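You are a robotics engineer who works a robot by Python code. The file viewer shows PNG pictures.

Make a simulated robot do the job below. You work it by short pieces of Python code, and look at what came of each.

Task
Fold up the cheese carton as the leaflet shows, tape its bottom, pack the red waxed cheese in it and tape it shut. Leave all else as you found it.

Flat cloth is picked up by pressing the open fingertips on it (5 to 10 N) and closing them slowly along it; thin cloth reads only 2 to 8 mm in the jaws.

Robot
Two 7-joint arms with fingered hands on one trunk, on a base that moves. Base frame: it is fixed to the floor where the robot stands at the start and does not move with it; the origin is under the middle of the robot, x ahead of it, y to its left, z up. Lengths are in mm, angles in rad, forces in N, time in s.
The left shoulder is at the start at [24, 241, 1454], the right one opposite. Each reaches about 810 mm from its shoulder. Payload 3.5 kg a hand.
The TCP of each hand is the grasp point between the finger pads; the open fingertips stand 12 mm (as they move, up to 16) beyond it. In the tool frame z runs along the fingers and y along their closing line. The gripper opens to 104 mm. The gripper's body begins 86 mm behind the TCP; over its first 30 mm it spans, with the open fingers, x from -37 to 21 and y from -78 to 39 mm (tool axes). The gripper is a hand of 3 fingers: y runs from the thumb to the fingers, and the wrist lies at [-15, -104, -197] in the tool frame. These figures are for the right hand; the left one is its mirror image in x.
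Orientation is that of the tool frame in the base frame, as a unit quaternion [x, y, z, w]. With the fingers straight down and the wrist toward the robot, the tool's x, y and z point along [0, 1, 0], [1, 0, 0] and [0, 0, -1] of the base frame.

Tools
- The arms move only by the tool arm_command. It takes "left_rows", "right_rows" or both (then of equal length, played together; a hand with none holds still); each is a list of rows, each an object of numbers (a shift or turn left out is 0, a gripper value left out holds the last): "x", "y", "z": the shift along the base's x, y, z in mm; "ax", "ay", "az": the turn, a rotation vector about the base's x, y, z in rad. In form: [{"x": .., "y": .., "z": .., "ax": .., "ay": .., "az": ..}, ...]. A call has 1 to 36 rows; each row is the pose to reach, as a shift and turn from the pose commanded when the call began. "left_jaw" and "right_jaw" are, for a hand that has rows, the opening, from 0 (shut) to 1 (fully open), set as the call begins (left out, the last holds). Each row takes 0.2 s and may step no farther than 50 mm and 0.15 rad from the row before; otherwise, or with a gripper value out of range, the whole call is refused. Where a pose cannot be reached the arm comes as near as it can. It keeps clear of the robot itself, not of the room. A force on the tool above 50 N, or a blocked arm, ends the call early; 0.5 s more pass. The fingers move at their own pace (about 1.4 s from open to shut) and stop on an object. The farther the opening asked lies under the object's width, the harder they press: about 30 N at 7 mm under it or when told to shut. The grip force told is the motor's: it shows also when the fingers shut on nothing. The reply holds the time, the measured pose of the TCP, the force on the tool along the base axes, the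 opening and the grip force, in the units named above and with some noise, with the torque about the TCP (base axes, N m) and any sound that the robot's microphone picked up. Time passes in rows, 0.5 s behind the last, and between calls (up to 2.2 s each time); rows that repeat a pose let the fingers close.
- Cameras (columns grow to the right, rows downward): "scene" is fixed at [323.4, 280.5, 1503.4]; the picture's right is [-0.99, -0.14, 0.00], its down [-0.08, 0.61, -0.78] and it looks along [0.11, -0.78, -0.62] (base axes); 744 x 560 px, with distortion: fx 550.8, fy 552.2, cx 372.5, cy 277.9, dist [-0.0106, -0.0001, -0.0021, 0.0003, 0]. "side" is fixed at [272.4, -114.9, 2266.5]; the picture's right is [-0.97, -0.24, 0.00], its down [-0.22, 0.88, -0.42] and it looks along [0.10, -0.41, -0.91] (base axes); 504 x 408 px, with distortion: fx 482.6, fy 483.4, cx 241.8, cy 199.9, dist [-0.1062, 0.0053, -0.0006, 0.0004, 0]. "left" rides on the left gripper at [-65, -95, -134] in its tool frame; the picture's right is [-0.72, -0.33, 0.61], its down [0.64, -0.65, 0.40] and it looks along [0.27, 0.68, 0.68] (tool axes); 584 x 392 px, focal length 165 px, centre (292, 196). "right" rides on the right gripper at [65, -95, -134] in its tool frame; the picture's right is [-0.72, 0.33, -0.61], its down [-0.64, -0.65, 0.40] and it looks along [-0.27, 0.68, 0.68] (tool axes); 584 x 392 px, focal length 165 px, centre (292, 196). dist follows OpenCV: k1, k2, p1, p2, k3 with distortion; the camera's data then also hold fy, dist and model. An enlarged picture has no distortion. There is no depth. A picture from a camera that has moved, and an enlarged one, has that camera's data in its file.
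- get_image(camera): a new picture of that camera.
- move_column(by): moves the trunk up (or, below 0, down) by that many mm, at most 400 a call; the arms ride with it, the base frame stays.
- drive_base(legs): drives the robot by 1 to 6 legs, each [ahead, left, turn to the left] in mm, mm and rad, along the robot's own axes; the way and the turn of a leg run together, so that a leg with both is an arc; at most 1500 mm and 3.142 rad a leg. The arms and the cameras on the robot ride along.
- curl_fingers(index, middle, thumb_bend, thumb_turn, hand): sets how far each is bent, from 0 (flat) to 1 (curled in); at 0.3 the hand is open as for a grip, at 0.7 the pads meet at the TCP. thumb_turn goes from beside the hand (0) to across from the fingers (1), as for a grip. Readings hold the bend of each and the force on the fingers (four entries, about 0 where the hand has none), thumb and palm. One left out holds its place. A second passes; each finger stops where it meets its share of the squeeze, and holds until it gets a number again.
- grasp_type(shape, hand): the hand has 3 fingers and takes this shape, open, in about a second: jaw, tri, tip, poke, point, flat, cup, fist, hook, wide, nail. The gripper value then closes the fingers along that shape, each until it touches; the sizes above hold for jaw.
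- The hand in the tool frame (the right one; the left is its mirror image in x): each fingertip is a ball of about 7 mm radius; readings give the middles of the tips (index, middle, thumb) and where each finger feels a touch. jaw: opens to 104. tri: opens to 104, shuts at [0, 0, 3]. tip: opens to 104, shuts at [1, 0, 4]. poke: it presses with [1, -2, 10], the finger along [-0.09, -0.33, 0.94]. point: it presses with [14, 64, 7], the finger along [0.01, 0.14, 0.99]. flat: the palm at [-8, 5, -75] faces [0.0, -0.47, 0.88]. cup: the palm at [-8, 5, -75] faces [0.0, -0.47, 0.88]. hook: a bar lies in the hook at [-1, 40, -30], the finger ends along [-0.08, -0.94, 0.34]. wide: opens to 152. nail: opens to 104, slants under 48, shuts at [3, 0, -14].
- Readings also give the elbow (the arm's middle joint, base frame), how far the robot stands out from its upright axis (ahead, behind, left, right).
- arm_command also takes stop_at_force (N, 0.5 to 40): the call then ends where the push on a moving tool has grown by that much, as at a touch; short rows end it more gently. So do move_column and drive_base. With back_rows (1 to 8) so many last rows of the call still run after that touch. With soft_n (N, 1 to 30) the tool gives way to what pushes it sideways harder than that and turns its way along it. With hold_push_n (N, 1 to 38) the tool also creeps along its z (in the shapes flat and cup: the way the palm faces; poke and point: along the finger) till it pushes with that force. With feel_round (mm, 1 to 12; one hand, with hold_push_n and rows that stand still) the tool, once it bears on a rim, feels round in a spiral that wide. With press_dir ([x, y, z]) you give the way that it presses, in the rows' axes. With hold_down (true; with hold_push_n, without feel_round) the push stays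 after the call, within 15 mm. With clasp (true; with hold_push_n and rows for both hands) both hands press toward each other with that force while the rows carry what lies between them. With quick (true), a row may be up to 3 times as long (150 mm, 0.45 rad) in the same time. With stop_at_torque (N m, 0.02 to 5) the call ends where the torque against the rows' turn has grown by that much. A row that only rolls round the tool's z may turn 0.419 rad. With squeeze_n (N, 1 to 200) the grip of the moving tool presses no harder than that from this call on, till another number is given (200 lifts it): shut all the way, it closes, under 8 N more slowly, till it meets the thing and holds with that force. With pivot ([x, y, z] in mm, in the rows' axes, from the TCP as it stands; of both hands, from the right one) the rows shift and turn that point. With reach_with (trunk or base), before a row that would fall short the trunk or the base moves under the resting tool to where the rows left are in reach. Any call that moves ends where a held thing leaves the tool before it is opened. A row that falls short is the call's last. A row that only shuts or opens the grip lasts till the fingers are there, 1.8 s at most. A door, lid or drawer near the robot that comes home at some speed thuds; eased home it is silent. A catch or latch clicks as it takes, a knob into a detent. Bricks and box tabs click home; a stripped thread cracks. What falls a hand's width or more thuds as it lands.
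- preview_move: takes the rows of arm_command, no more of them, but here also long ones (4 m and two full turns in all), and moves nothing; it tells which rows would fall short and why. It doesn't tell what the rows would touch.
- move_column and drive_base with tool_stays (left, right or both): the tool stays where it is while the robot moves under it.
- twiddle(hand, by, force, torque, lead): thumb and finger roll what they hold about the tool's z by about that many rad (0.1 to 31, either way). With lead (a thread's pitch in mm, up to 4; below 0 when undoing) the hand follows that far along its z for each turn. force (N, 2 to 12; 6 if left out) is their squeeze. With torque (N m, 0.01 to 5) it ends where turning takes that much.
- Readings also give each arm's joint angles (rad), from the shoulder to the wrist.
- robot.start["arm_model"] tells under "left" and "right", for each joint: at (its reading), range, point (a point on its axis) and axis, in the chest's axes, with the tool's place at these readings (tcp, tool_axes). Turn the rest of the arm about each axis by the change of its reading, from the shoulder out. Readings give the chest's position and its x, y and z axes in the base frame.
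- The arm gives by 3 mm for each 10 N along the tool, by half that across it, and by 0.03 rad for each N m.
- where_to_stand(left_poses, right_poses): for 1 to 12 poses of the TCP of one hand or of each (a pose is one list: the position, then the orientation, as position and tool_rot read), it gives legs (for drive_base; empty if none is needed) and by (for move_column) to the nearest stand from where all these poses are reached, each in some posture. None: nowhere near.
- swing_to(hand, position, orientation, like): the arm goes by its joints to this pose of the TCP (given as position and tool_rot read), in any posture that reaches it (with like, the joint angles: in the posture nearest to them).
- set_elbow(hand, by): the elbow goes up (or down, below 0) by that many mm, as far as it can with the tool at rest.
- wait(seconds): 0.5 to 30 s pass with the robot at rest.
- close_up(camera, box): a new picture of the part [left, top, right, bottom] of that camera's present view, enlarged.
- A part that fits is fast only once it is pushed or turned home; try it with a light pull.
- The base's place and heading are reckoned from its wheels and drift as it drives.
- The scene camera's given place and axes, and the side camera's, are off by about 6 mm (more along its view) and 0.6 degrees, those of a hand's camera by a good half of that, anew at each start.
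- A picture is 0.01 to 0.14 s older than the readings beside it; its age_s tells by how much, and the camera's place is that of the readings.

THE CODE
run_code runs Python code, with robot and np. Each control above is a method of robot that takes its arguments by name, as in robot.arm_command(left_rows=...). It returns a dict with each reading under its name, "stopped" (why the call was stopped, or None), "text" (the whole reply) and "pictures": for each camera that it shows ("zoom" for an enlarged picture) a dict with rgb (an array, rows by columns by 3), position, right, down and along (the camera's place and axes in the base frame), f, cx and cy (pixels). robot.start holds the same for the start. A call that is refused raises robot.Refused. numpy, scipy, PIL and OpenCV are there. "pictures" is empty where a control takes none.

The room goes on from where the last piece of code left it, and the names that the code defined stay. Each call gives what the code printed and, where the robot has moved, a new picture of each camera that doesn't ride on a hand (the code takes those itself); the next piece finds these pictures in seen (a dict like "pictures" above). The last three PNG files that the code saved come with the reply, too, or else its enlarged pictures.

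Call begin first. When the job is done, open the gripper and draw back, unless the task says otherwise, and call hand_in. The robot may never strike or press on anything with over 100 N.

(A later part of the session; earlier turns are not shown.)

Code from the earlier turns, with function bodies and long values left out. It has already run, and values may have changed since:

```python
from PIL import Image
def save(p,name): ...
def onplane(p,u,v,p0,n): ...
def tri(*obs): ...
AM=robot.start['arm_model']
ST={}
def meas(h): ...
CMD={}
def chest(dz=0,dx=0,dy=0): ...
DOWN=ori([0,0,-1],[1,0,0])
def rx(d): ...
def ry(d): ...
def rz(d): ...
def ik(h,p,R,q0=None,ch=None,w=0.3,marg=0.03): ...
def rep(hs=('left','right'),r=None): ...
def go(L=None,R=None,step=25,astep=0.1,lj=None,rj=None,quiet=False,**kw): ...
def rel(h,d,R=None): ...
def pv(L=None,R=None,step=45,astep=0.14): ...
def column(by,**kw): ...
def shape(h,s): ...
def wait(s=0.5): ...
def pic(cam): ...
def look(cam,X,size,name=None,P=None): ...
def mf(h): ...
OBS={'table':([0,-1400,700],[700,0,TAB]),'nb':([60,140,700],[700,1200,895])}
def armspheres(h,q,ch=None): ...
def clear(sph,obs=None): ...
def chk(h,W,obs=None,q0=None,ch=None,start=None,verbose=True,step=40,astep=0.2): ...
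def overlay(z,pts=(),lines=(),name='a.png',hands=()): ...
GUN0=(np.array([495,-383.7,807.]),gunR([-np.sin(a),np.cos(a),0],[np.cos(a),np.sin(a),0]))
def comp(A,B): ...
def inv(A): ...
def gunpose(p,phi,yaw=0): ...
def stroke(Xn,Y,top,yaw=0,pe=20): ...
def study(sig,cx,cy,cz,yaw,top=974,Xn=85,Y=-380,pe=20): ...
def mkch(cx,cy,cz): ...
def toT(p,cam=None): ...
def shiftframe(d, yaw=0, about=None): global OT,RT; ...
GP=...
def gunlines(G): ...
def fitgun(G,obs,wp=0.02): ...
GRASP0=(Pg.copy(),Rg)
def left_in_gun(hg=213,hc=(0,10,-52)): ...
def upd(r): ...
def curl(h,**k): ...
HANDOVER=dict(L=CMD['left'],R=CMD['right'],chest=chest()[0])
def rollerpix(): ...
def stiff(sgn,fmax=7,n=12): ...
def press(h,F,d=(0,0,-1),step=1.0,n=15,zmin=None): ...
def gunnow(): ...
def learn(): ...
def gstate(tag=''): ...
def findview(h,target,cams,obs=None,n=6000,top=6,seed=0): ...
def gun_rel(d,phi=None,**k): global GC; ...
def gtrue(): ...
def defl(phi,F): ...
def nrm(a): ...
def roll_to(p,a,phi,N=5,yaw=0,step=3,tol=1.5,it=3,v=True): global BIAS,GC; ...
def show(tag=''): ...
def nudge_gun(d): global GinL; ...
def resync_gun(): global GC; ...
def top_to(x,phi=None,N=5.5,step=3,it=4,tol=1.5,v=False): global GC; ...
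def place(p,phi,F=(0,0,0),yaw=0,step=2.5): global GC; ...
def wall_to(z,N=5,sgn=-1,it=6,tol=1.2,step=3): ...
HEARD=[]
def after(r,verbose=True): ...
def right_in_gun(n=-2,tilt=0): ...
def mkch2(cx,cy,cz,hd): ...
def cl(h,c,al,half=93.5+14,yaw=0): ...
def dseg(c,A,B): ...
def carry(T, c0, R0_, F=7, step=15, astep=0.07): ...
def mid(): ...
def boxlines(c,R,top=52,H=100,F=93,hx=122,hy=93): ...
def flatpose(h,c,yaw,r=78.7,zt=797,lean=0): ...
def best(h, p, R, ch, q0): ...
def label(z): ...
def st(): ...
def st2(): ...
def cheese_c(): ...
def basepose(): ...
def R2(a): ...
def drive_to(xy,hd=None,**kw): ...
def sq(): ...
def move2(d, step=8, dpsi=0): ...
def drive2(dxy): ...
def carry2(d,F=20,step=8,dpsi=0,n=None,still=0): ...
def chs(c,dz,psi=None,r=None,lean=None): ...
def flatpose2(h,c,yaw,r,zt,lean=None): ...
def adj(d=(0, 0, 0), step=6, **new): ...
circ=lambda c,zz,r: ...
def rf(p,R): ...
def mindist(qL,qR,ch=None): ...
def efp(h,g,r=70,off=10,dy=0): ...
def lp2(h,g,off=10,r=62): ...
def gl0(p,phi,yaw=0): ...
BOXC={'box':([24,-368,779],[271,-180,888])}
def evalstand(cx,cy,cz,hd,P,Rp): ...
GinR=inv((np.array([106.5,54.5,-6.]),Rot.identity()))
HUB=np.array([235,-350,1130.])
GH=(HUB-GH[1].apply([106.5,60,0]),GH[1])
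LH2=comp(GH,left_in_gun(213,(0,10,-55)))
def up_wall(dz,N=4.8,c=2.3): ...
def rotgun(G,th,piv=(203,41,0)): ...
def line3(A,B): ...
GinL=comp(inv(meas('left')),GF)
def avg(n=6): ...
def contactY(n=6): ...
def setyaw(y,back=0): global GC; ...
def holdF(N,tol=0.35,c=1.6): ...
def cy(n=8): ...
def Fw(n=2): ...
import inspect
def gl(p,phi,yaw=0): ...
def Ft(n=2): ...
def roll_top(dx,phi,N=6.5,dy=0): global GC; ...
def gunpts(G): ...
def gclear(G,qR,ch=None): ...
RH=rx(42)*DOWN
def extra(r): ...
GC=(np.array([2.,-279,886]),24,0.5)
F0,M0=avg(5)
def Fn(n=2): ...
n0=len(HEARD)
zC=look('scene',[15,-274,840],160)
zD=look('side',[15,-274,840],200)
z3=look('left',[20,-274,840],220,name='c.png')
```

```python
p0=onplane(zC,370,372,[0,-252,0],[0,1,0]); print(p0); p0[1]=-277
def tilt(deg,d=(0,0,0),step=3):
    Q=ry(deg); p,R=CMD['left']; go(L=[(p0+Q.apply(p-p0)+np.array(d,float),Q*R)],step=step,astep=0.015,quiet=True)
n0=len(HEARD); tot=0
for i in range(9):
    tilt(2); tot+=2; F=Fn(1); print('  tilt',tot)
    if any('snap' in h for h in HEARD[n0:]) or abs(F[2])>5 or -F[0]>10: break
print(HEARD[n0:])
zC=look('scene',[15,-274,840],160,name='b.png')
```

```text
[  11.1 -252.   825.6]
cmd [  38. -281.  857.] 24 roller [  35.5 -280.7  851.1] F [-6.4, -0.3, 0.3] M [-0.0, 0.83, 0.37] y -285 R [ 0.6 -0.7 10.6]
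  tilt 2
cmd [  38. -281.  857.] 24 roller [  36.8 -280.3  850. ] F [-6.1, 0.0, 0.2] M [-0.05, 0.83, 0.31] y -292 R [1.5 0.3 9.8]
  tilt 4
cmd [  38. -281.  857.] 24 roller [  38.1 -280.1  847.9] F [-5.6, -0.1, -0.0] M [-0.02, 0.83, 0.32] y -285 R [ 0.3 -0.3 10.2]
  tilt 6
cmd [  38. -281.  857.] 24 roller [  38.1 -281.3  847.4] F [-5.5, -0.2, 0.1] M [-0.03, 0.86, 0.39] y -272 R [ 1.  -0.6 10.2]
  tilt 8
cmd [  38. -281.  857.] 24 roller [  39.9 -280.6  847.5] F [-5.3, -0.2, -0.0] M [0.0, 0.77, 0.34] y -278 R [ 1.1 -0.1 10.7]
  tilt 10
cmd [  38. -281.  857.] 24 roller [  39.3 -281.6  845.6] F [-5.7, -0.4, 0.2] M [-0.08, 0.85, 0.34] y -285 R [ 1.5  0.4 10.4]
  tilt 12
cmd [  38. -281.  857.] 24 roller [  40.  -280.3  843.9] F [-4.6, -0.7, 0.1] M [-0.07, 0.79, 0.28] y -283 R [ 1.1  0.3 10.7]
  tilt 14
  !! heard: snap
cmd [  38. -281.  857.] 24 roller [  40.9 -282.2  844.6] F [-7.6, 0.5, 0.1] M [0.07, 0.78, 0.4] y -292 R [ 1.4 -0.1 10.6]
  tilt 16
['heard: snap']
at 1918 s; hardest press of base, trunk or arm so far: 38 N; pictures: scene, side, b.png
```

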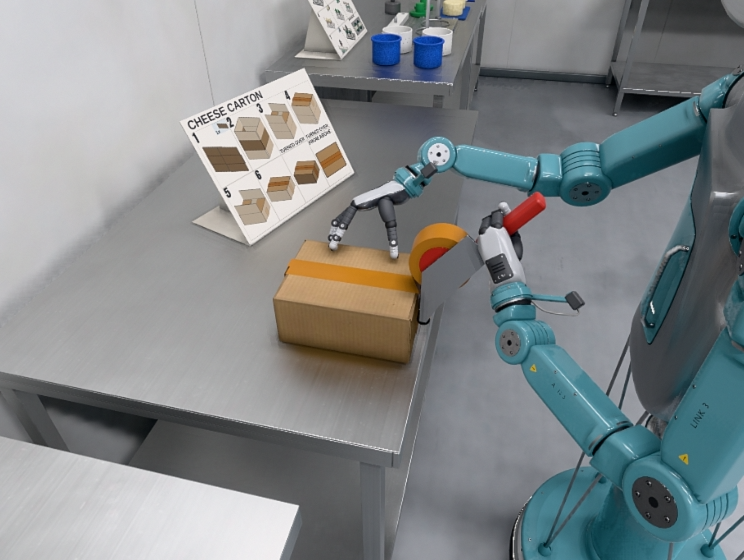

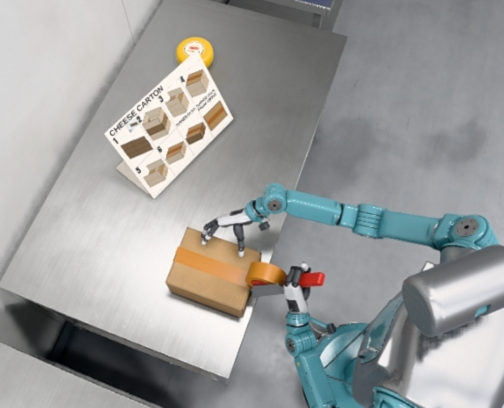

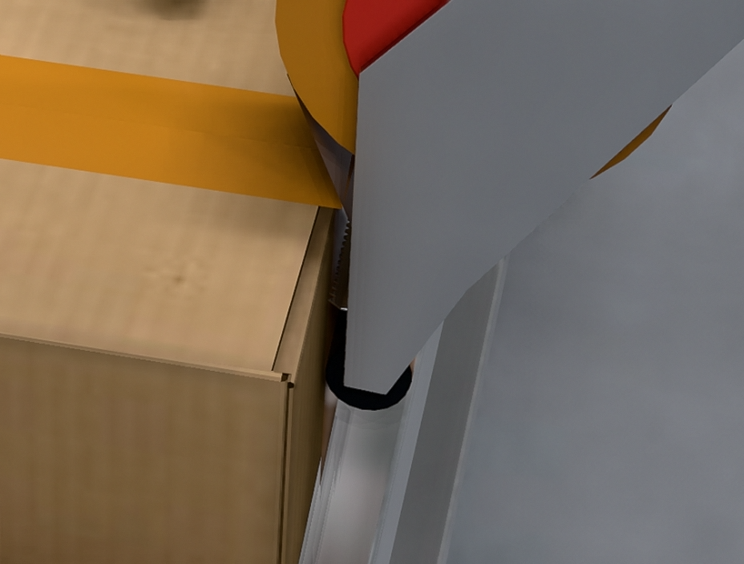

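```python
n0=len(HEARD); p0=np.array([24.,-277,850])
tilt(5,(-1,0,0)); Fn(1); tilt(5,(-4,0,0)); Fn(1)
go(L=[rel('left',[-20,0,3])],step=4,quiet=True); Fn(1); go(L=[rel('left',[-45,0,15])],step=8,quiet=True); Fn(1); print(HEARD[n0:])
zC=look('scene',[0,-274,850],220,name='b.png'); zD=look('side',[10,-274,840],200,name='a.png'); z3=look('right',[20,-274,850],220,name='c.png')
```

```text
cmd [  38. -281.  857.] 24 roller [  37.9 -280.8  840.8] F [-5.5, -0.3, -0.3] M [-0.05, 0.72, 0.36] y -278 R [ 1.1 -0.2 10.2]
cmd [  38. -281.  857.] 24 roller [  36.5 -281.8  842.4] F [-4.5, 0.1, 0.2] M [0.01, 0.51, 0.28] y -281 R [ 1.2  0.1 10.7]
cmd [  38. -281.  857.] 24 roller [  22.1 -282.4  846.6] F [0.1, -0.2, 0.4] M [-0.03, -0.09, 0.01] y -331 R [ 0.  -1.2 11.5]
cmd [  38. -281.  857.] 24 roller [ -23.5 -282.   861.6] F [0.2, -0.1, 0.2] M [-0.02, -0.05, -0.0] y -351 R [ 0.3 -0.1 10.9]
[]
at 1930 s; hardest press of base, trunk or arm so far: 38 N; pictures: scene, side, b.png, a.png, c.png
```

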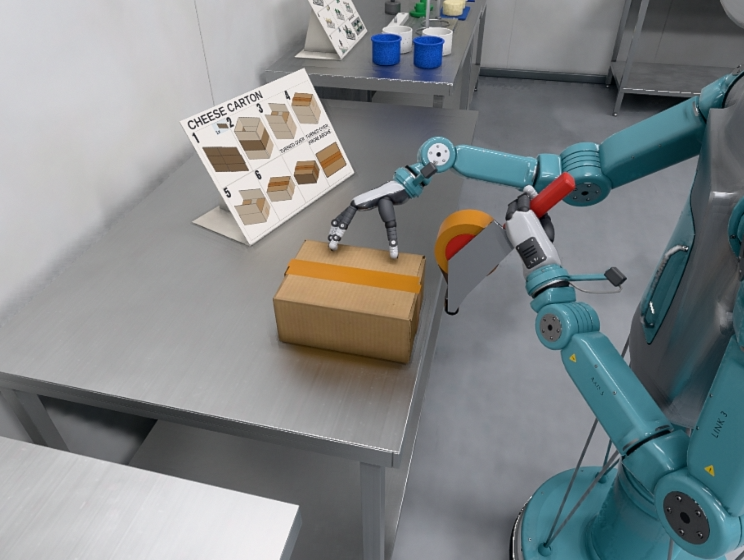

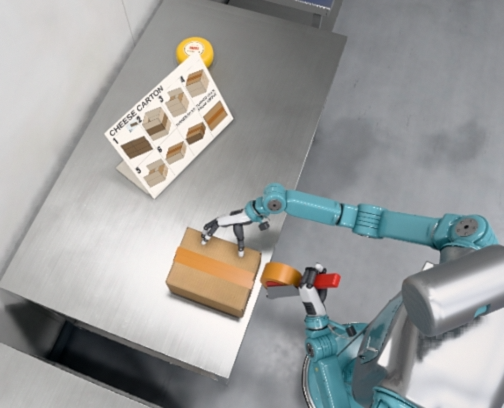

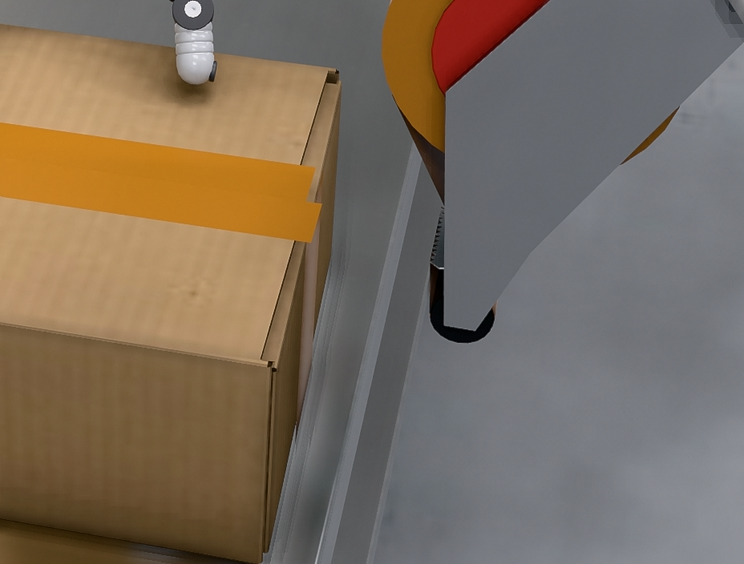

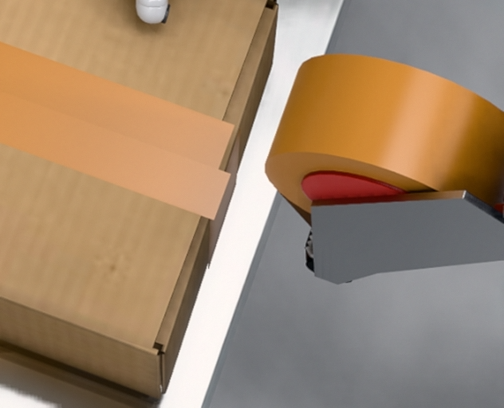

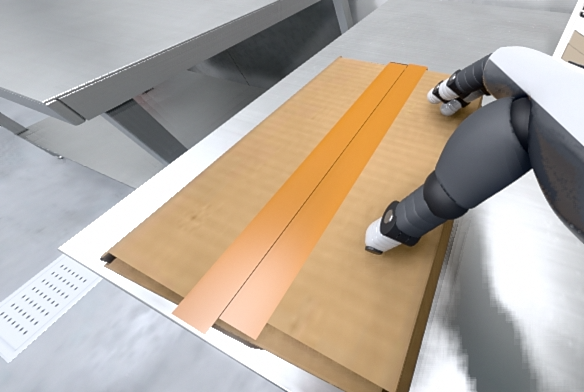

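```python
WL=[gl((-20,-250,960),55,0),gl((40,-200,1020),60,0)]
chk('left',WL,BOXC); pv(L=WL)
go(L=WL,step=15,astep=0.05,quiet=True)
WR=[((143,-338,935),RH),((20,-420,950),RH),((-60,-400,880),rx(42)*ry(-15)*DOWN)]
q,_,_,_=chk('right',WR,BOXC); print(mindist(np.array(ST['left_joint angles']),q),gclear(gunnow(),q)); pv(R=WR)
go(R=WR[:1],step=6,quiet=True); go(R=WR[1:],step=20,quiet=True); rep()
z3=look('right',[26,-274,835],220,name='c.png'); z4=pic('right'); save(z4,'b.png')
```

```text
l [-115.8 -310.7 1143.5] err 0.0 marg 0.07 j4 [(188, 'wrist', 'box'), (190, 'w2', 'box')] elb [-305.   95.  919.]
l [ -39.4 -260.7 1211.4] err 0.0 marg 0.09 j4 [(220, 'fore', 'nb'), (225, 'elbow', 'nb')] elb [-217.  137.  970.]
PV 6 every row is in reach
left fingertips at the last pose, as now bent (base frame): [[247.0, -413.0, 1208.0], [258.0, -394.0, 1197.0], [272.0, -423.0, 1244.0]]
r [ 143. -338.  935.] err 0.0 marg 0.49 j2 [(67, 'knuck', 'box'), (80, 'palm', 'box')] elb [-233. -523. 1017.]
r [  20. -420.  950.] err 0.0 marg 0.73 j4 [(97, 'knuck', 'box'), (110, 'palm', 'box')] elb [-336. -604.  970.]
r [ -60. -400.  880.] err 0.0 marg 0.39 j4 [(108, 'knuck', 'box'), (136, 'palm', 'box')] elb [-479. -568.  923.]
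(294, 'w2', 'cam') (234, 'knuck')
PV 8 every row is in reach
right fingertips at the last pose, as now bent (base frame): [[290.0, -591.0, 893.0], [290.0, -603.0, 881.0], [176.0, -570.0, 868.0]]
L p [ -39.8 -259.7 1210.6] err [-0.4  1.  -0.8] rot [-0.   0.2  0.1] F [-0.1  0.9  0.5] M [-0.22, 0.25, -0.03] w 29.1 g 70.3 ff [37.2, 33.3, 0.0, 0.1, 40.2, 30.0]
R p [ -61.5 -401.6  880.8] err [-1.5 -1.6  0.8] rot [ 0.1  0.1 -0.2] F [ 0.5  0.2 -0.2] M [0.01, -0.01, -0.01] w 97.8 g 0.0 ff [0.1, 0.0, 0.0, 0.0, 0.1, 0.1]
at 1941 s; hardest press of base, trunk or arm so far: 38 N; pictures: scene, side, c.png, b.png
```

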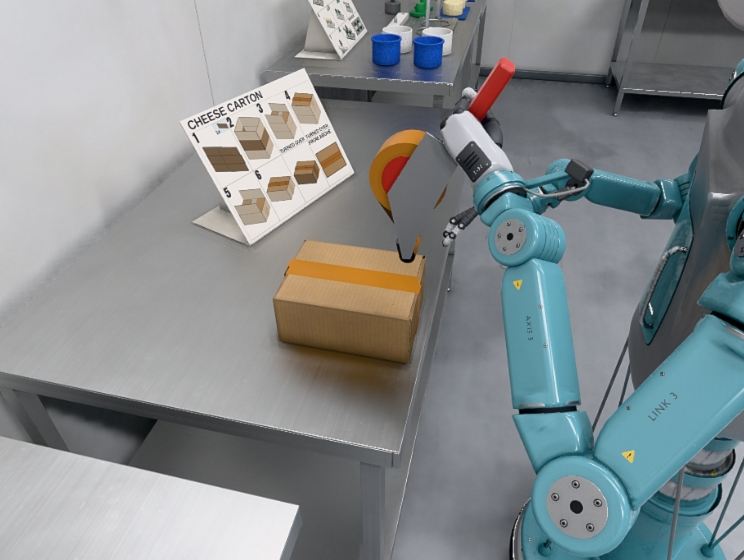

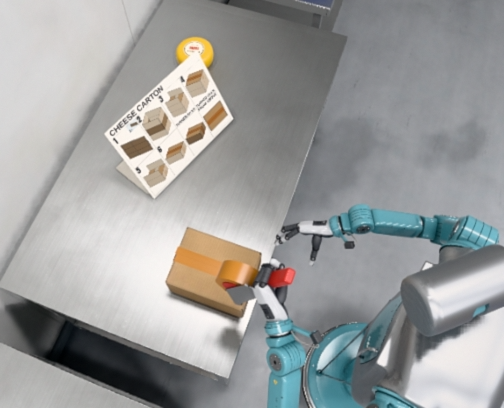

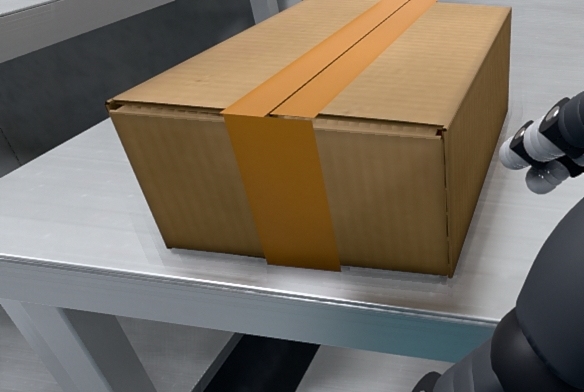

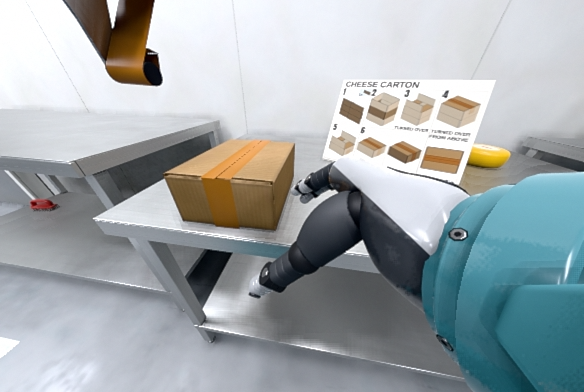

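```python
WR=[((-50,-430,960),RH),((-10,-490,1030),RH)]
chk('right',WR,BOXC); go(R=WR,step=25,quiet=True)
column(46); r=drive_to((-304,-255),0.0); print(r['stopped']); wait(.5); rep()
zD=look('side',[meas('right')[0][0]-20,-350,1000],500); overlay(zD,lines=gunlines(gunnow()),name='a.png',hands=['right'])
zC=look('scene',[200,-300,1100],500); overlay(zC,lines=gunlines(gunnow()),name='b.png',hands=['right'])
```

```text
r [ -50. -430.  960.] err 0.0 marg 0.44 j4 [(121, 'knuck', 'box'), (153, 'palm', 'box')] elb [-396. -655.  982.]
r [ -10. -490. 1030.] err 0.0 marg 0.64 j4 [(186, 'knuck', 'box'), (212, 'palm', 'box')] elb [-351. -675. 1022.]
chest [-442.1 -217.5 1253.7]
chest [-272.3 -253.5 1254.2] [-6.4, -427.7, -0.065]
base (array([-307. , -257.1]), np.float64(-0.009083555627443826))
None
L p [ 130.1 -212.3 1257. ] err [-0.   0.7 -0.3] rot [0.1 0.  0.1] F [-0.2 -1.1 -3.6] M [-0.32, 0.22, -0.02] w 29.1 g 69.8 ff [37.2, 32.6, 0.0, 0.1, 40.0, 29.6]
R p [ 206.7 -431.8 1075.9] err [0.1 0.4 0. ] rot [0. 0. 0.] F [0.2 0.2 0.4] M [0.01, 0.0, 0.01] w 97.8 g 0.0 ff [0.1, 0.0, 0.1, 0.2, 0.0, 0.0]
at 1950 s; hardest press of base, trunk or arm so far: 38 N; pictures: scene, side, a.png, b.png
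```

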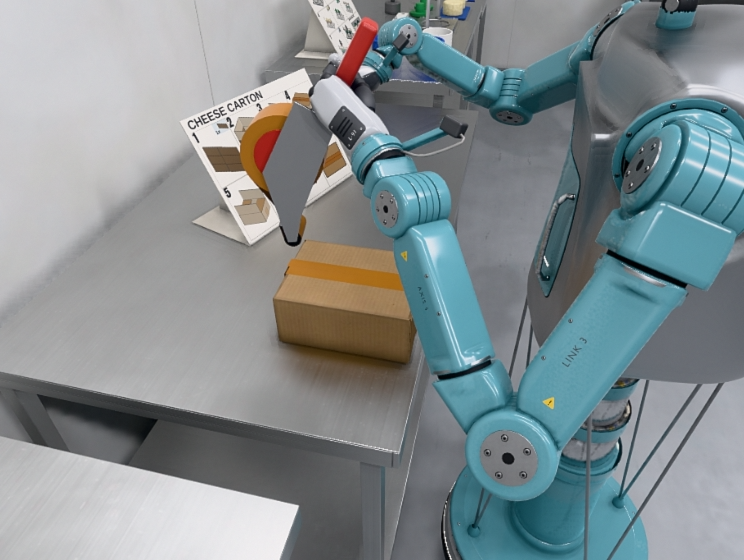

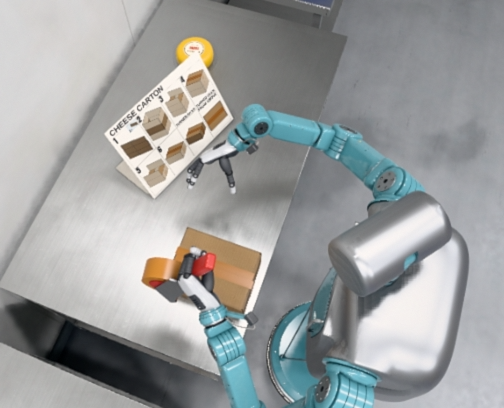

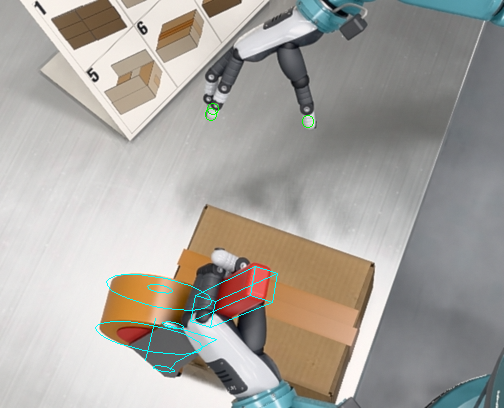

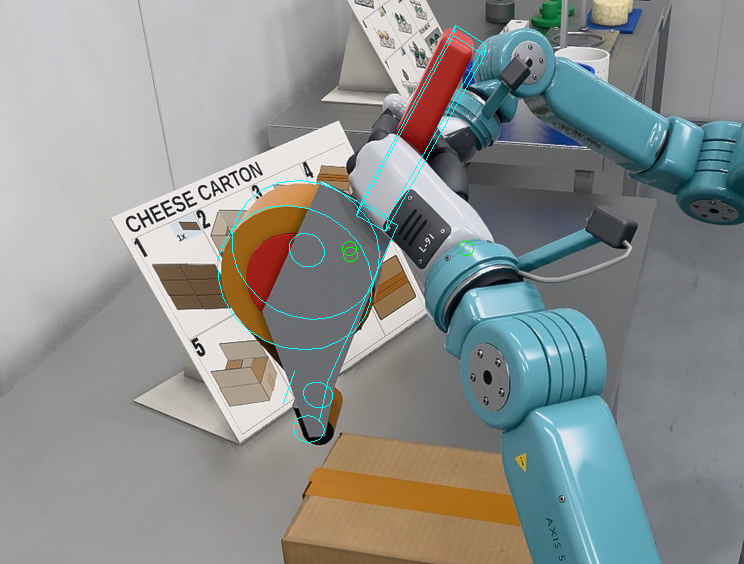

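```python
qL=np.array(ST['left_joint angles']); qR=np.array(ST['right_joint angles'])
for p,R,nm in [((400,-320,880),rz(90)*DOWN,'90'),((380,-320,880),rz(110)*DOWN,'110'),((380,-320,900),ry(-20)*rz(90)*DOWN,'90t'),((430,-310,900),ry(-20)*rz(90)*DOWN,'90t'),((420,-300,880),rx(20)*rz(70)*DOWN,'70x'),((350,-320,900),rz(130)*DOWN,'130'),((420,-310,900),ry(-15)*rz(115)*DOWN,'115t')]:
    q,e=ik('right',np.array(p,float),R,qR); rg=np.array(AM['right']['range']); m=np.minimum(q-rg[:,0],rg[:,1]-q)
    cam=np.array(p)+R.apply([65,-95,-134]); d=np.array([268,-274,835])-cam; d/=np.linalg.norm(d)
    print(nm,p,'e %.1f m %.2f j%d'%(e,m.min(),m.argmin()+1),'cam',cam.round(),'off %.0f'%np.degrees(np.arccos(d@R.apply([-0.27,0.68,0.68]))),clear(armspheres('right',q,None),BOXC),mindist(qL,q),gclear(gunnow(),q))
```

```text
90 (400, -320, 880) e 77.0 m 0.16 j4 cam [ 335. -415. 1014.] off 33 [(82, 'knuck', 'box'), (97, 'palm', 'box')] (270, 'w3', 'elbow') (178, 'knuck')
110 (380, -320, 880) e 85.8 m 0.16 j4 cam [ 351. -432. 1014.] off 21 [(64, 'knuck', 'box'), (87, 'palm', 'box')] (266, 'w3', 'elbow') (161, 'knuck')
90t (380, -320, 900) e 16.8 m 0.16 j4 cam [ 273. -415. 1004.] off 32 [(88, 'knuck', 'box'), (98, 'cam', 'box')] (268, 'w3', 'elbow') (177, 'knuck')
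90t (430, -310, 900) e 53.5 m 0.16 j4 cam [ 323. -405. 1004.] off 46 [(90, 'cam', 'box'), (103, 'knuck', 'box')] (263, 'w3', 'elbow') (181, 'knuck')
70x (420, -300, 880) e 75.8 m 0.16 j4 cam [ 326. -409.  983.] off 48 [(80, 'cam', 'box'), (94, 'w3', 'box')] (286, 'w3', 'elbow') (197, 'knuck')
130 (350, -320, 900) e 82.9 m 0.16 j4 cam [ 361. -435. 1034.] off 10 [(75, 'knuck', 'box'), (99, 'palm', 'box')] (257, 'w3', 'elbow') (146, 'knuck')
115t (420, -310, 900) e 81.6 m 0.16 j4 cam [ 367. -424. 1025.] off 32 [(78, 'knuck', 'box'), (104, 'palm', 'box')] (257, 'w3', 'elbow') (161, 'knuck')
at 1950 s; hardest press of base, trunk or arm so far: 38 N; pictures: none, as the robot has not moved
```

```python
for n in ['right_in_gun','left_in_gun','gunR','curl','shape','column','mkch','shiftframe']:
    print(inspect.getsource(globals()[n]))
print(GUN0,GRASP0,GinR)
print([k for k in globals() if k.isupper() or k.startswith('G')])
ch=mkch2(-232,-176,1197,0.45)
for p,R,nm in [((400,-320,880),rz(90)*DOWN,'90'),((380,-320,880),rz(110)*DOWN,'110'),((430,-310,900),ry(-20)*rz(90)*DOWN,'90t'),((420,-300,880),rx(20)*rz(70)*DOWN,'70x'),((420,-310,900),ry(-15)*rz(115)*DOWN,'115t')]:
    q,e,m=best('right',np.array(p,float),R,ch,qR)
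    cam=np.array(p)+R.apply([65,-95,-134]); d=np.array([268,-274,835])-cam; d/=np.linalg.norm(d)
    print(nm,p,'e %.1f m %.2f'%(e,m),'cam',cam.round(),'off %.0f'%np.degrees(np.arccos(d@R.apply([-0.27,0.68,0.68]))),clear(armspheres('right',q,ch),BOXC))
```

```text
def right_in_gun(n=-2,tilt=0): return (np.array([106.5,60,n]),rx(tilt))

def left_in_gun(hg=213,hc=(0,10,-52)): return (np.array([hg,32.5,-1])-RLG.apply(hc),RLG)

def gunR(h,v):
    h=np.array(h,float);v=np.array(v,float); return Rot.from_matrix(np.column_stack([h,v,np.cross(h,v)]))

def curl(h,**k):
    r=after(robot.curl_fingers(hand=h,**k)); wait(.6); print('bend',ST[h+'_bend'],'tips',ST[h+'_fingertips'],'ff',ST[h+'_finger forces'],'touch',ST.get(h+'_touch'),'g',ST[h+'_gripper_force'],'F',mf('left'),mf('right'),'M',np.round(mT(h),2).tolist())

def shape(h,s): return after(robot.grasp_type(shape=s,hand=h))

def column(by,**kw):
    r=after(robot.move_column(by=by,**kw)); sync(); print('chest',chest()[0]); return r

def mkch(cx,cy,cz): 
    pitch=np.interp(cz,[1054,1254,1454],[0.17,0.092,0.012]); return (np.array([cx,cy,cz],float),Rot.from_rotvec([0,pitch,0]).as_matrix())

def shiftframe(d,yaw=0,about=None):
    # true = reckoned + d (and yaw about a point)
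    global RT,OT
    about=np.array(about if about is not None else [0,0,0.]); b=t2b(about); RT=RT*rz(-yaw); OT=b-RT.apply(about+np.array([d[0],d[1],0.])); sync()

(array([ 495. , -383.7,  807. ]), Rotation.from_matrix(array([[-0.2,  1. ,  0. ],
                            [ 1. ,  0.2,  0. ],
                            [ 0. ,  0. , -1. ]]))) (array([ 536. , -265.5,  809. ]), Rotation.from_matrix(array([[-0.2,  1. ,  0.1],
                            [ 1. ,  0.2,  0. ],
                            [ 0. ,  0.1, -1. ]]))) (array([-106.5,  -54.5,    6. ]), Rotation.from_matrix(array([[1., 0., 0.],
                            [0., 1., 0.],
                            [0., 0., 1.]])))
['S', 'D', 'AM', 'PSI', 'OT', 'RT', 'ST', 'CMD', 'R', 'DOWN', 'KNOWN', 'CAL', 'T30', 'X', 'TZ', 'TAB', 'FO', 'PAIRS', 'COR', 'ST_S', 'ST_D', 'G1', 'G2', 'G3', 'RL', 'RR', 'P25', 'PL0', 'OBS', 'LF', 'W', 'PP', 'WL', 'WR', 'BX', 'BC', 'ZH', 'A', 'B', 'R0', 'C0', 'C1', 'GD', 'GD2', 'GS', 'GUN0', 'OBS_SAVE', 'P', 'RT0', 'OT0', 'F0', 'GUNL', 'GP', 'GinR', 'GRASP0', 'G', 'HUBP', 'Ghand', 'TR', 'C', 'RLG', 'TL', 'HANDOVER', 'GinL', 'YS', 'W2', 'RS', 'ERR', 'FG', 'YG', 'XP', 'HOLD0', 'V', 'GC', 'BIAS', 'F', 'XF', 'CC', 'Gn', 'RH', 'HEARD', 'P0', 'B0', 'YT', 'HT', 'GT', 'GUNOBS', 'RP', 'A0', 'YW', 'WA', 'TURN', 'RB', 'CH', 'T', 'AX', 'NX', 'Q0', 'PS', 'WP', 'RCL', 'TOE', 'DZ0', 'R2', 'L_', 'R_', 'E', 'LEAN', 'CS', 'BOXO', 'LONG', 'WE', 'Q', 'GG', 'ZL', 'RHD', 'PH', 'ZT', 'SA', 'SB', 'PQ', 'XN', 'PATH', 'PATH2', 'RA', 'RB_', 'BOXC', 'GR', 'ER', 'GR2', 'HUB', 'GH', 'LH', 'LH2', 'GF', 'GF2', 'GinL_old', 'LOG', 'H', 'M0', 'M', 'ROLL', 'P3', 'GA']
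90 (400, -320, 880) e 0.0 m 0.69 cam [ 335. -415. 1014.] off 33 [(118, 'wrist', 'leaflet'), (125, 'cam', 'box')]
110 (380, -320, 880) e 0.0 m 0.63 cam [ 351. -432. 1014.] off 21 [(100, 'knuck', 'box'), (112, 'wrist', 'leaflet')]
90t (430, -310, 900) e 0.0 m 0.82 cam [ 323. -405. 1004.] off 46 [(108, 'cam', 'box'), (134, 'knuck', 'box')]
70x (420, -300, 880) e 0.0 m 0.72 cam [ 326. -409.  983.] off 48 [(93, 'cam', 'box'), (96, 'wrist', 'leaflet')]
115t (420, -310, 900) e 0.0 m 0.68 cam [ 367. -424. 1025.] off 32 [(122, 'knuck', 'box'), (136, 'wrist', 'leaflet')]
at 1950 s; hardest press of base, trunk or arm so far: 38 N; pictures: none, as the robot has not moved
```

```python
ch=mkch2(-232,-176,1254,0.45)
print(clear(armspheres('left',qL,ch),BOXC),clear(armspheres('right',qR,ch),BOXC), OBS.keys(), HANDOVER, HUB, GH, LH2)
r=drive_to((-272,-195),0.45); print(r['stopped']); wait(.5); rep()
zD=look('side',meas('right')[0],300); overlay(zD,lines=gunlines(gunnow()),name='a.png',hands=['right'])
zC=look('scene',meas('right')[0],300); overlay(zC,lines=gunlines(gunnow()),name='b.png',hands=['right'])
```

```text
[(244, 'fore', 'nb'), (248, 'fore', 'nb')] [(168, 'elbow', 'box'), (189, 'fore', 'box')] dict_keys(['table', 'nb']) {'L': (array([ 236. , -335.3, 1257.3]), Rotation.from_matrix(array([[-0.,  1.,  0.],
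                            [ 0.,  0., -1.],
                            [-1., -0., -0.]]))), 'R': (array([ 267.4, -285. , 1153.4]), Rotation.from_matrix(array([[-0.1,  1. ,  0.2],
                            [-0.2, -0.2,  1. ],
                            [ 1. ,  0. ,  0.2]]))), 'chest': array([-241. , -196.7, 1293.4])} [ 235. -350. 1130.] (array([ 175. , -350. , 1023.5]), Rotation.from_matrix(array([[0., 1., 0.],
                            [0., 0., 1.],
                            [1., 0., 0.]]))) (array([ 197.5, -406. , 1236.5]), Rotation.from_matrix(array([[ 0.,  1.,  0.],
                            [ 0.,  0., -1.],
                            [-1.,  0.,  0.]])))
chest [-242.4 -178.  1253.8] [31.3, -361.1, 0.399]
base (array([-273.1, -188.5]), np.float64(0.4549164443725562))
None
L p [ 101.3   37.8 1256.3] err [ 0.1  0.6 -0.2] rot [ 0.1 -0.1  0. ] F [-0.1 -0.1 -4.5] M [-0.41, 0.05, -0.01] w 29.1 g 68.9 ff [36.8, 31.8, 0.0, 0.0, 39.5, 29.2]
R p [ 267.2 -125.1 1075.6] err [-0.2  0.5  0. ] rot [-0.1 -0.2 -0. ] F [0.4 0.2 0.4] M [-0.0, 0.02, -0.01] w 97.8 g 0.1 ff [0.0, 0.0, 0.0, 0.0, 0.0, 0.0]
at 1955 s; hardest press of base, trunk or arm so far: 38 N; pictures: scene, side, a.png, b.png
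```

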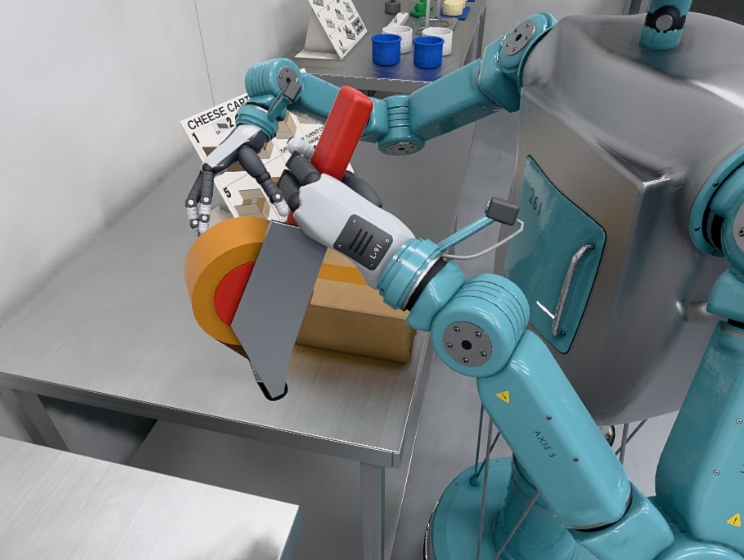

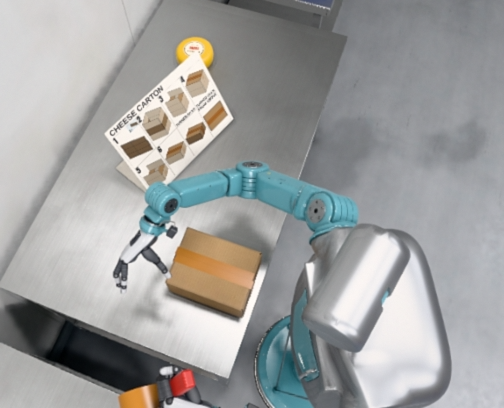

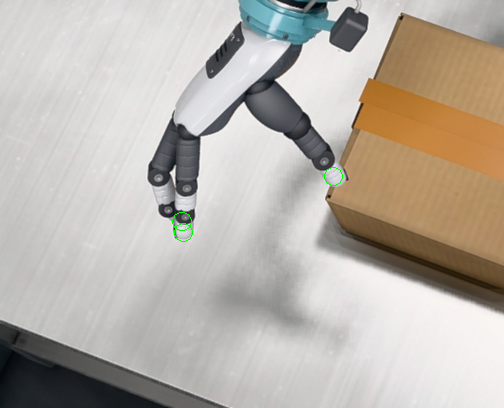

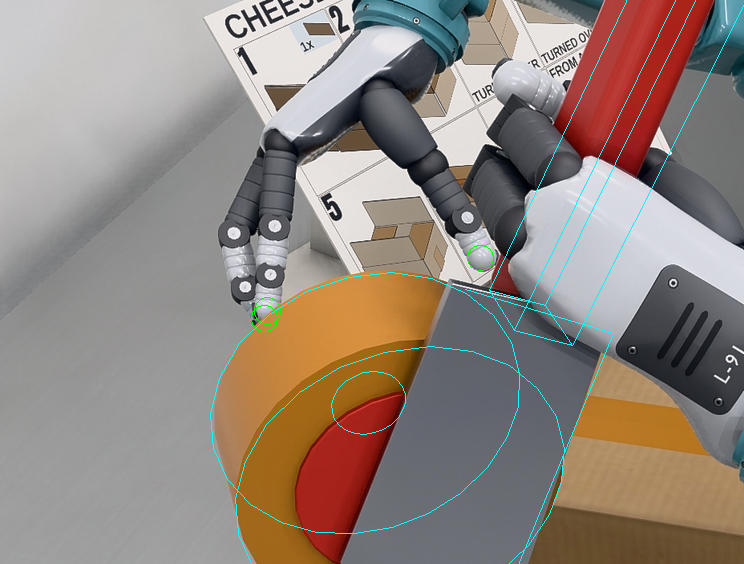

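```python
qL=np.array(ST['left_joint angles'])
WR=[((380,-200,1020),rz(70)*DOWN),((430,-260,950),ry(-15)*rz(110)*DOWN),((445,-270,890),ry(-15)*rz(115)*DOWN)]
q,em,wc,mm=chk('right',WR,BOXC); t=pv(R=WR)
if em<2 and wc[0][0]>60 and 'every row' in t:
    go(R=WR,step=22,quiet=True); rep(['right'])
    z3=look('right',[268,-274,835],200,name='c.png'); z4=pic('right'); save(z4,'b.png')
```

```text
r [ 380. -200. 1020.] err 0.0 marg 0.64 j6 [(175, 'elbow', 'box'), (197, 'fore', 'box')] elb [ 147. -464. 1131.]
r [ 430. -260.  950.] err 0.0 marg 0.56 j6 [(165, 'knuck', 'box'), (183, 'wrist', 'leaflet')] elb [ 160. -434. 1144.]
r [ 445. -270.  890.] err 5.4 marg 0.16 j4 [(134, 'knuck', 'box'), (145, 'wrist', 'leaflet')] elb [ 172. -371. 1171.]
PV 15 right hand would fall short: row 15 (row 15: the arm is stretched; short by 10.0 mm and 0.017 rad; the last pose is in reach with the trunk moved by -150.0 mm; with reach_with the robot looks for a place from which the rows are in reach)
right fingertips at the last pose, as now bent (base frame): [[717.0, -431.0, 880.0], [732.0, -423.0, 883.0], [764.0, -538.0, 896.0]]
at 1957 s; hardest press of base, trunk or arm so far: 38 N; pictures: scene, side
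```

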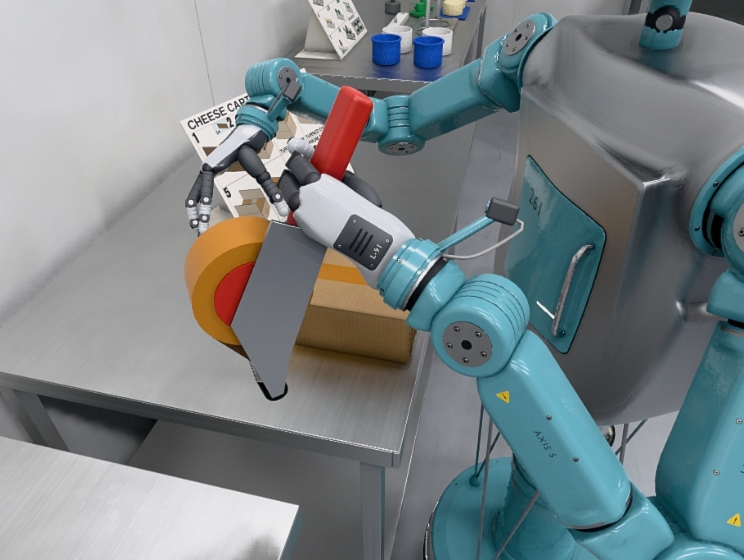

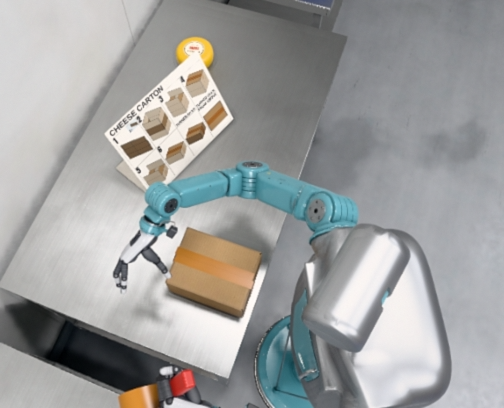

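```python
WR=[((380,-200,1020),rz(70)*DOWN),((425,-255,950),ry(-15)*rz(110)*DOWN),((428,-262,905),ry(-15)*rz(115)*DOWN)]
q,em,wc,mm=chk('right',WR,BOXC); t=pv(R=WR)
if em<2 and wc[0][0]>60 and 'every row' in t:
    go(R=WR,step=22,quiet=True); rep(['right'])
    z3=look('right',[268,-274,835],170,name='c.png'); z4=pic('right'); save(z4,'b.png')
```

```text
r [ 380. -200. 1020.] err 0.0 marg 0.64 j6 [(175, 'elbow', 'box'), (197, 'fore', 'box')] elb [ 147. -464. 1131.]
r [ 425. -255.  950.] err 0.0 marg 0.57 j6 [(162, 'knuck', 'box'), (182, 'cam', 'box')] elb [ 157. -438. 1140.]
r [ 428. -262.  905.] err 0.0 marg 0.57 j4 [(131, 'knuck', 'box'), (152, 'cam', 'box')] elb [ 161. -412. 1141.]
PV 15 every row is in reach
right fingertips at the last pose, as now bent (base frame): [[701.0, -422.0, 895.0], [716.0, -414.0, 898.0], [748.0, -529.0, 911.0]]
R p [ 425.7 -262.   904.8] err [-2.3 -0.  -0.2] rot [ 0.3  0.1 -0. ] F [ 0.2 -0.8 -0.5] M [-0.01, -0.04, 0.01] w 97.8 g 0.2 ff [0.1, 0.1, 0.0, 0.0, 0.0, 0.1]
at 1964 s; hardest press of base, trunk or arm so far: 38 N; pictures: scene, side, c.png, b.png
```

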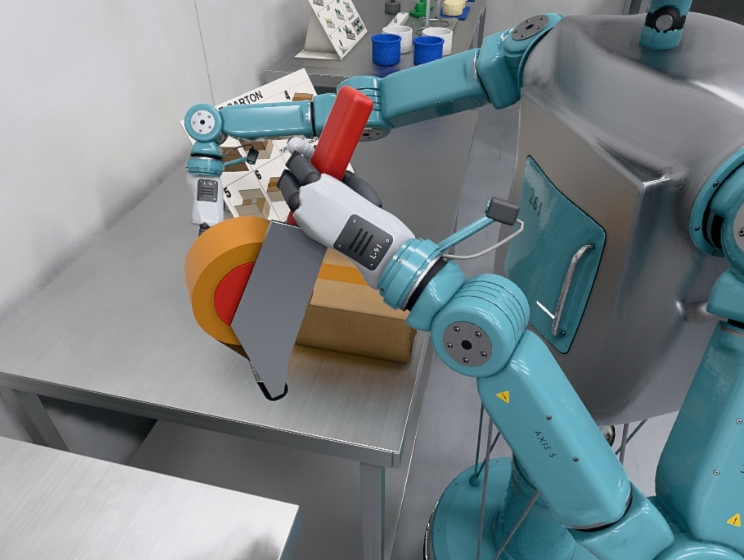

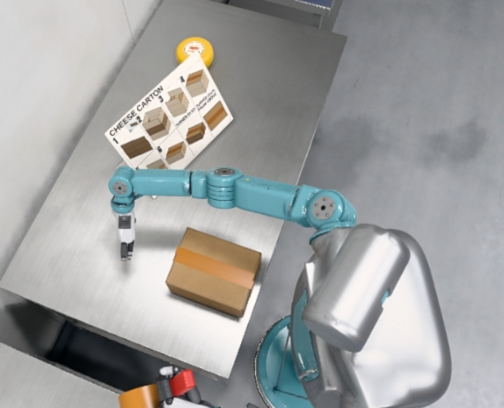

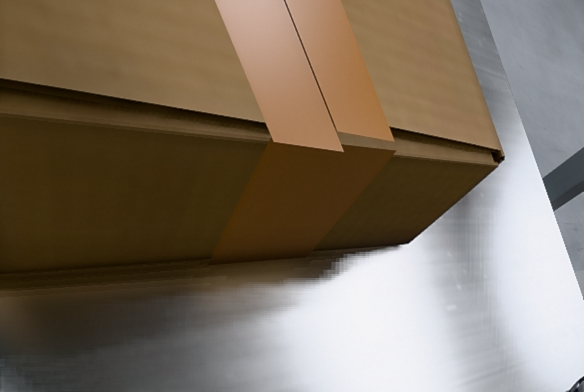

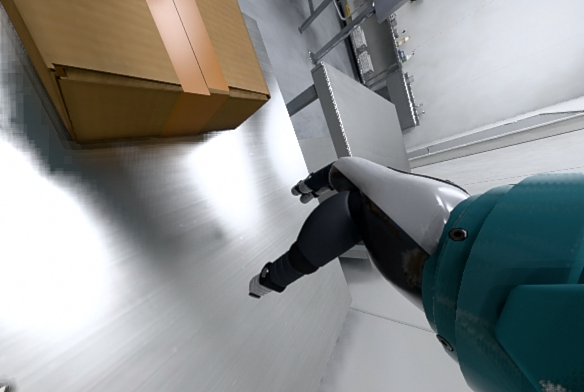

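```python
im=np.clip(z3['rgb'].astype(float)*2.2,0,255).astype(np.uint8); Image.fromarray(im).save('a.png')
qL=np.array(ST['left_joint angles']); qR=np.array(ST['right_joint angles'])
def upright(hub,yaw,phi=90):
    R=gunpose([0,0,0],phi,yaw)[1]; return (np.array(hub,float)-R.apply([106.5,60,0]),R)
for hub,yaw in [((242,-46,1130),26),((268,-150,1130),26),((268,-150,1130),10),((280,-120,1110),20),((300,-120,1100),15),((250,-120,1080),20),((300,-80,1100),25)]:
    G=upright(hub,yaw); L=comp(G,inv(GinL)); Rr=comp(G,right_in_gun(-7)); Rp=comp(G,right_in_gun(-110))
    a,ea,ma=best('left',*L,chest(),qL); b,eb,mb=best('right',*Rr,chest(),qR); c,ec,mc=best('right',*Rp,chest(),b)
    print(hub,yaw,'L %.1f %.2f'%(ea,ma),clear(armspheres('left',a,None),BOXC)[0],'R %.1f %.2f'%(eb,mb),'%.1f %.2f'%(ec,mc),clear(armspheres('right',c,None),BOXC)[0],mindist(a,b),b.round(2).tolist())
```

```text
(242, -46, 1130) 26 L 0.0 0.63 (207, 'fore', 'nb') R 0.0 0.67 0.0 0.81 (78, 'elbow', 'box') (108, 'knuck', 'knuck') [0.42, 0.3, -0.06, 1.84, 1.42, -0.92, 0.74]
(268, -150, 1130) 26 L 0.0 0.31 (187, 'elbow', 'nb') R 0.0 0.72 0.0 0.74 (124, 'elbow', 'box') (108, 'knuck', 'knuck') [0.34, 0.45, 0.17, 1.8, 1.7, -1.07, 0.61]
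(268, -150, 1130) 10 L 0.0 0.47 (222, 'elbow', 'nb') R 0.0 0.45 0.0 0.57 (98, 'elbow', 'box') (108, 'knuck', 'knuck') [0.19, 0.29, 0.25, 2.06, 1.31, -0.94, 0.84]
(280, -120, 1110) 20 L 0.0 0.44 (196, 'elbow', 'nb') R 0.0 0.71 0.0 0.88 (101, 'elbow', 'box') (108, 'knuck', 'knuck') [0.33, 0.36, 0.12, 1.81, 1.54, -0.95, 0.62]
(300, -120, 1100) 15 L 0.0 0.45 (202, 'fore', 'nb') R 0.0 0.70 0.0 0.83 (86, 'elbow', 'box') (108, 'knuck', 'knuck') [0.33, 0.3, 0.16, 1.79, 1.45, -0.93, 0.62]
(250, -120, 1080) 20 L 0.0 0.49 (175, 'fore', 'nb') R 0.0 0.64 0.0 0.80 (102, 'elbow', 'box') (108, 'knuck', 'knuck') [0.2, 0.33, 0.12, 1.87, 1.56, -0.92, 0.56]
(300, -80, 1100) 25 L 0.0 0.46 (187, 'fore', 'nb') R 0.0 0.80 0.0 0.88 (104, 'elbow', 'box') (108, 'knuck', 'knuck') [0.49, 0.39, -0.05, 1.58, 1.67, -0.92, 0.49]
at 1964 s; hardest press of base, trunk or arm so far: 38 N; pictures: a.png
```

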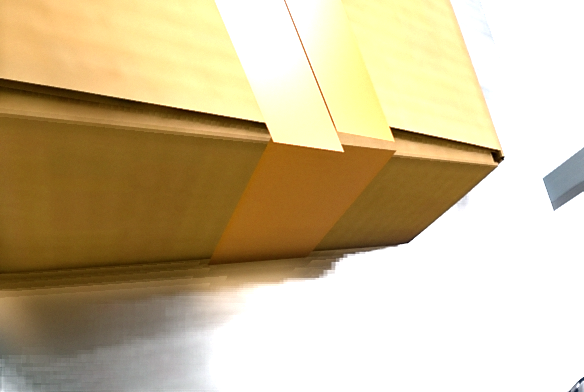

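```python
GH=upright((300,-120,1120),20); Rpre=comp(GH,right_in_gun(-150))
WR=[((415,-255,980),ry(-10)*rz(95)*DOWN),((380,-270,1060),rz(50)*rx(20)*DOWN),((360,-270,1110),rz(25)*rx(55)*DOWN),Rpre]
q,em,wc,mm=chk('right',WR,BOXC); t=pv(R=WR)
Gn=gunnow(); Gm=upright((260,20,1150),24,75)
WL=[comp(Gm,inv(GinL)),comp(GH,inv(GinL))]
ql,el,wl,ml=chk('left',WL,BOXC); print(gclear(GH,q),mindist(ql,q))
assert em<2 and el<2 and wc[0][0]>50 and 'every row' in t
go(R=WR,step=22,quiet=True); shape('right','wide'); print(pv(L=WL)[:30])
go(L=WL,step=15,astep=0.05,quiet=True); wait(1); rep()
G=gunnow(); c=G[0]+G[1].apply([130,45,0])
zC=look('scene',c,380); overlay(zC,lines=gunlines(G),name='a.png',hands=['right'])
zD=look('side',c,260); overlay(zD,lines=gunlines(G),name='b.png',hands=['right'])
z3=look('right',c,330); overlay(z3,lines=gunlines(G),name='c.png',hands=['right'])
```

```text
r [ 415. -255.  980.] err 0.0 marg 0.60 j6 [(159, 'knuck', 'box'), (172, 'cam', 'box')] elb [ 149. -463. 1135.]
r [ 380. -270. 1060.] err 0.0 marg 0.56 j6 [(207, 'elbow', 'box'), (208, 'knuck', 'box')] elb [ 135. -509. 1144.]
r [ 360. -270. 1110.] err 0.0 marg 0.80 j6 [(229, 'elbow', 'box'), (232, 'wrist', 'leaflet')] elb [  90. -554. 1112.]
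r [ 351.3 -261.  1120. ] err 0.0 marg 0.85 j5 [(156, 'elbow', 'box'), (171, 'fore', 'box')] elb [  51. -522. 1042.]
PV 21 every row is in reach
right fingertips at the last pose, as now bent (base frame): [[704.0, -448.0, 1127.0], [705.0, -447.0, 1110.0], [592.0, -484.0, 1120.0]]
l [ 230.4  -59.5 1237.5] err 0.0 marg 0.55 j2 [(172, 'fore', 'nb'), (187, 'fore', 'nb')] elb [-156.  163. 1033.]
l [ 288.1 -188.8 1219.8] err 0.0 marg 0.13 j2 [(165, 'fore', 'nb'), (180, 'elbow', 'nb')] elb [-101.   51. 1054.]
(180, 'knuck') (229, 'knuck', 'knuck')
PV 8 every row is in reach
left fingertips at the last pose, as now bent (base frame): [[568.0, -367.0, 1225.0], [565.0, -347.0, 1210.0], [608.0, -363.0, 1243.0]]
every row is in reach
left fin
L p [ 288.7 -188.4 1221.6] err [0.6 0.4 1.8] rot [ 0.1 -0.1  0.2] F [-0.4 -0.2 -4.6] M [-0.23, -0.0, 0.05] w 29.0 g 67.0 ff [36.2, 29.9, 0.0, 0.1, 40.2, 27.9]
R p [ 350.7 -259.9 1119.7] err [-0.6  1.1 -0.3] rot [-0.3 -0.2 -0.2] F [-0.6  0.6  0.1] M [0.01, 0.0, -0.02] w 151.7 g 0.0 ff [0.1, 0.0, 0.0, 0.0, 0.1, 0.0]
at 1980 s; hardest press of base, trunk or arm so far: 38 N; pictures: scene, side, a.png, b.png, c.png
```

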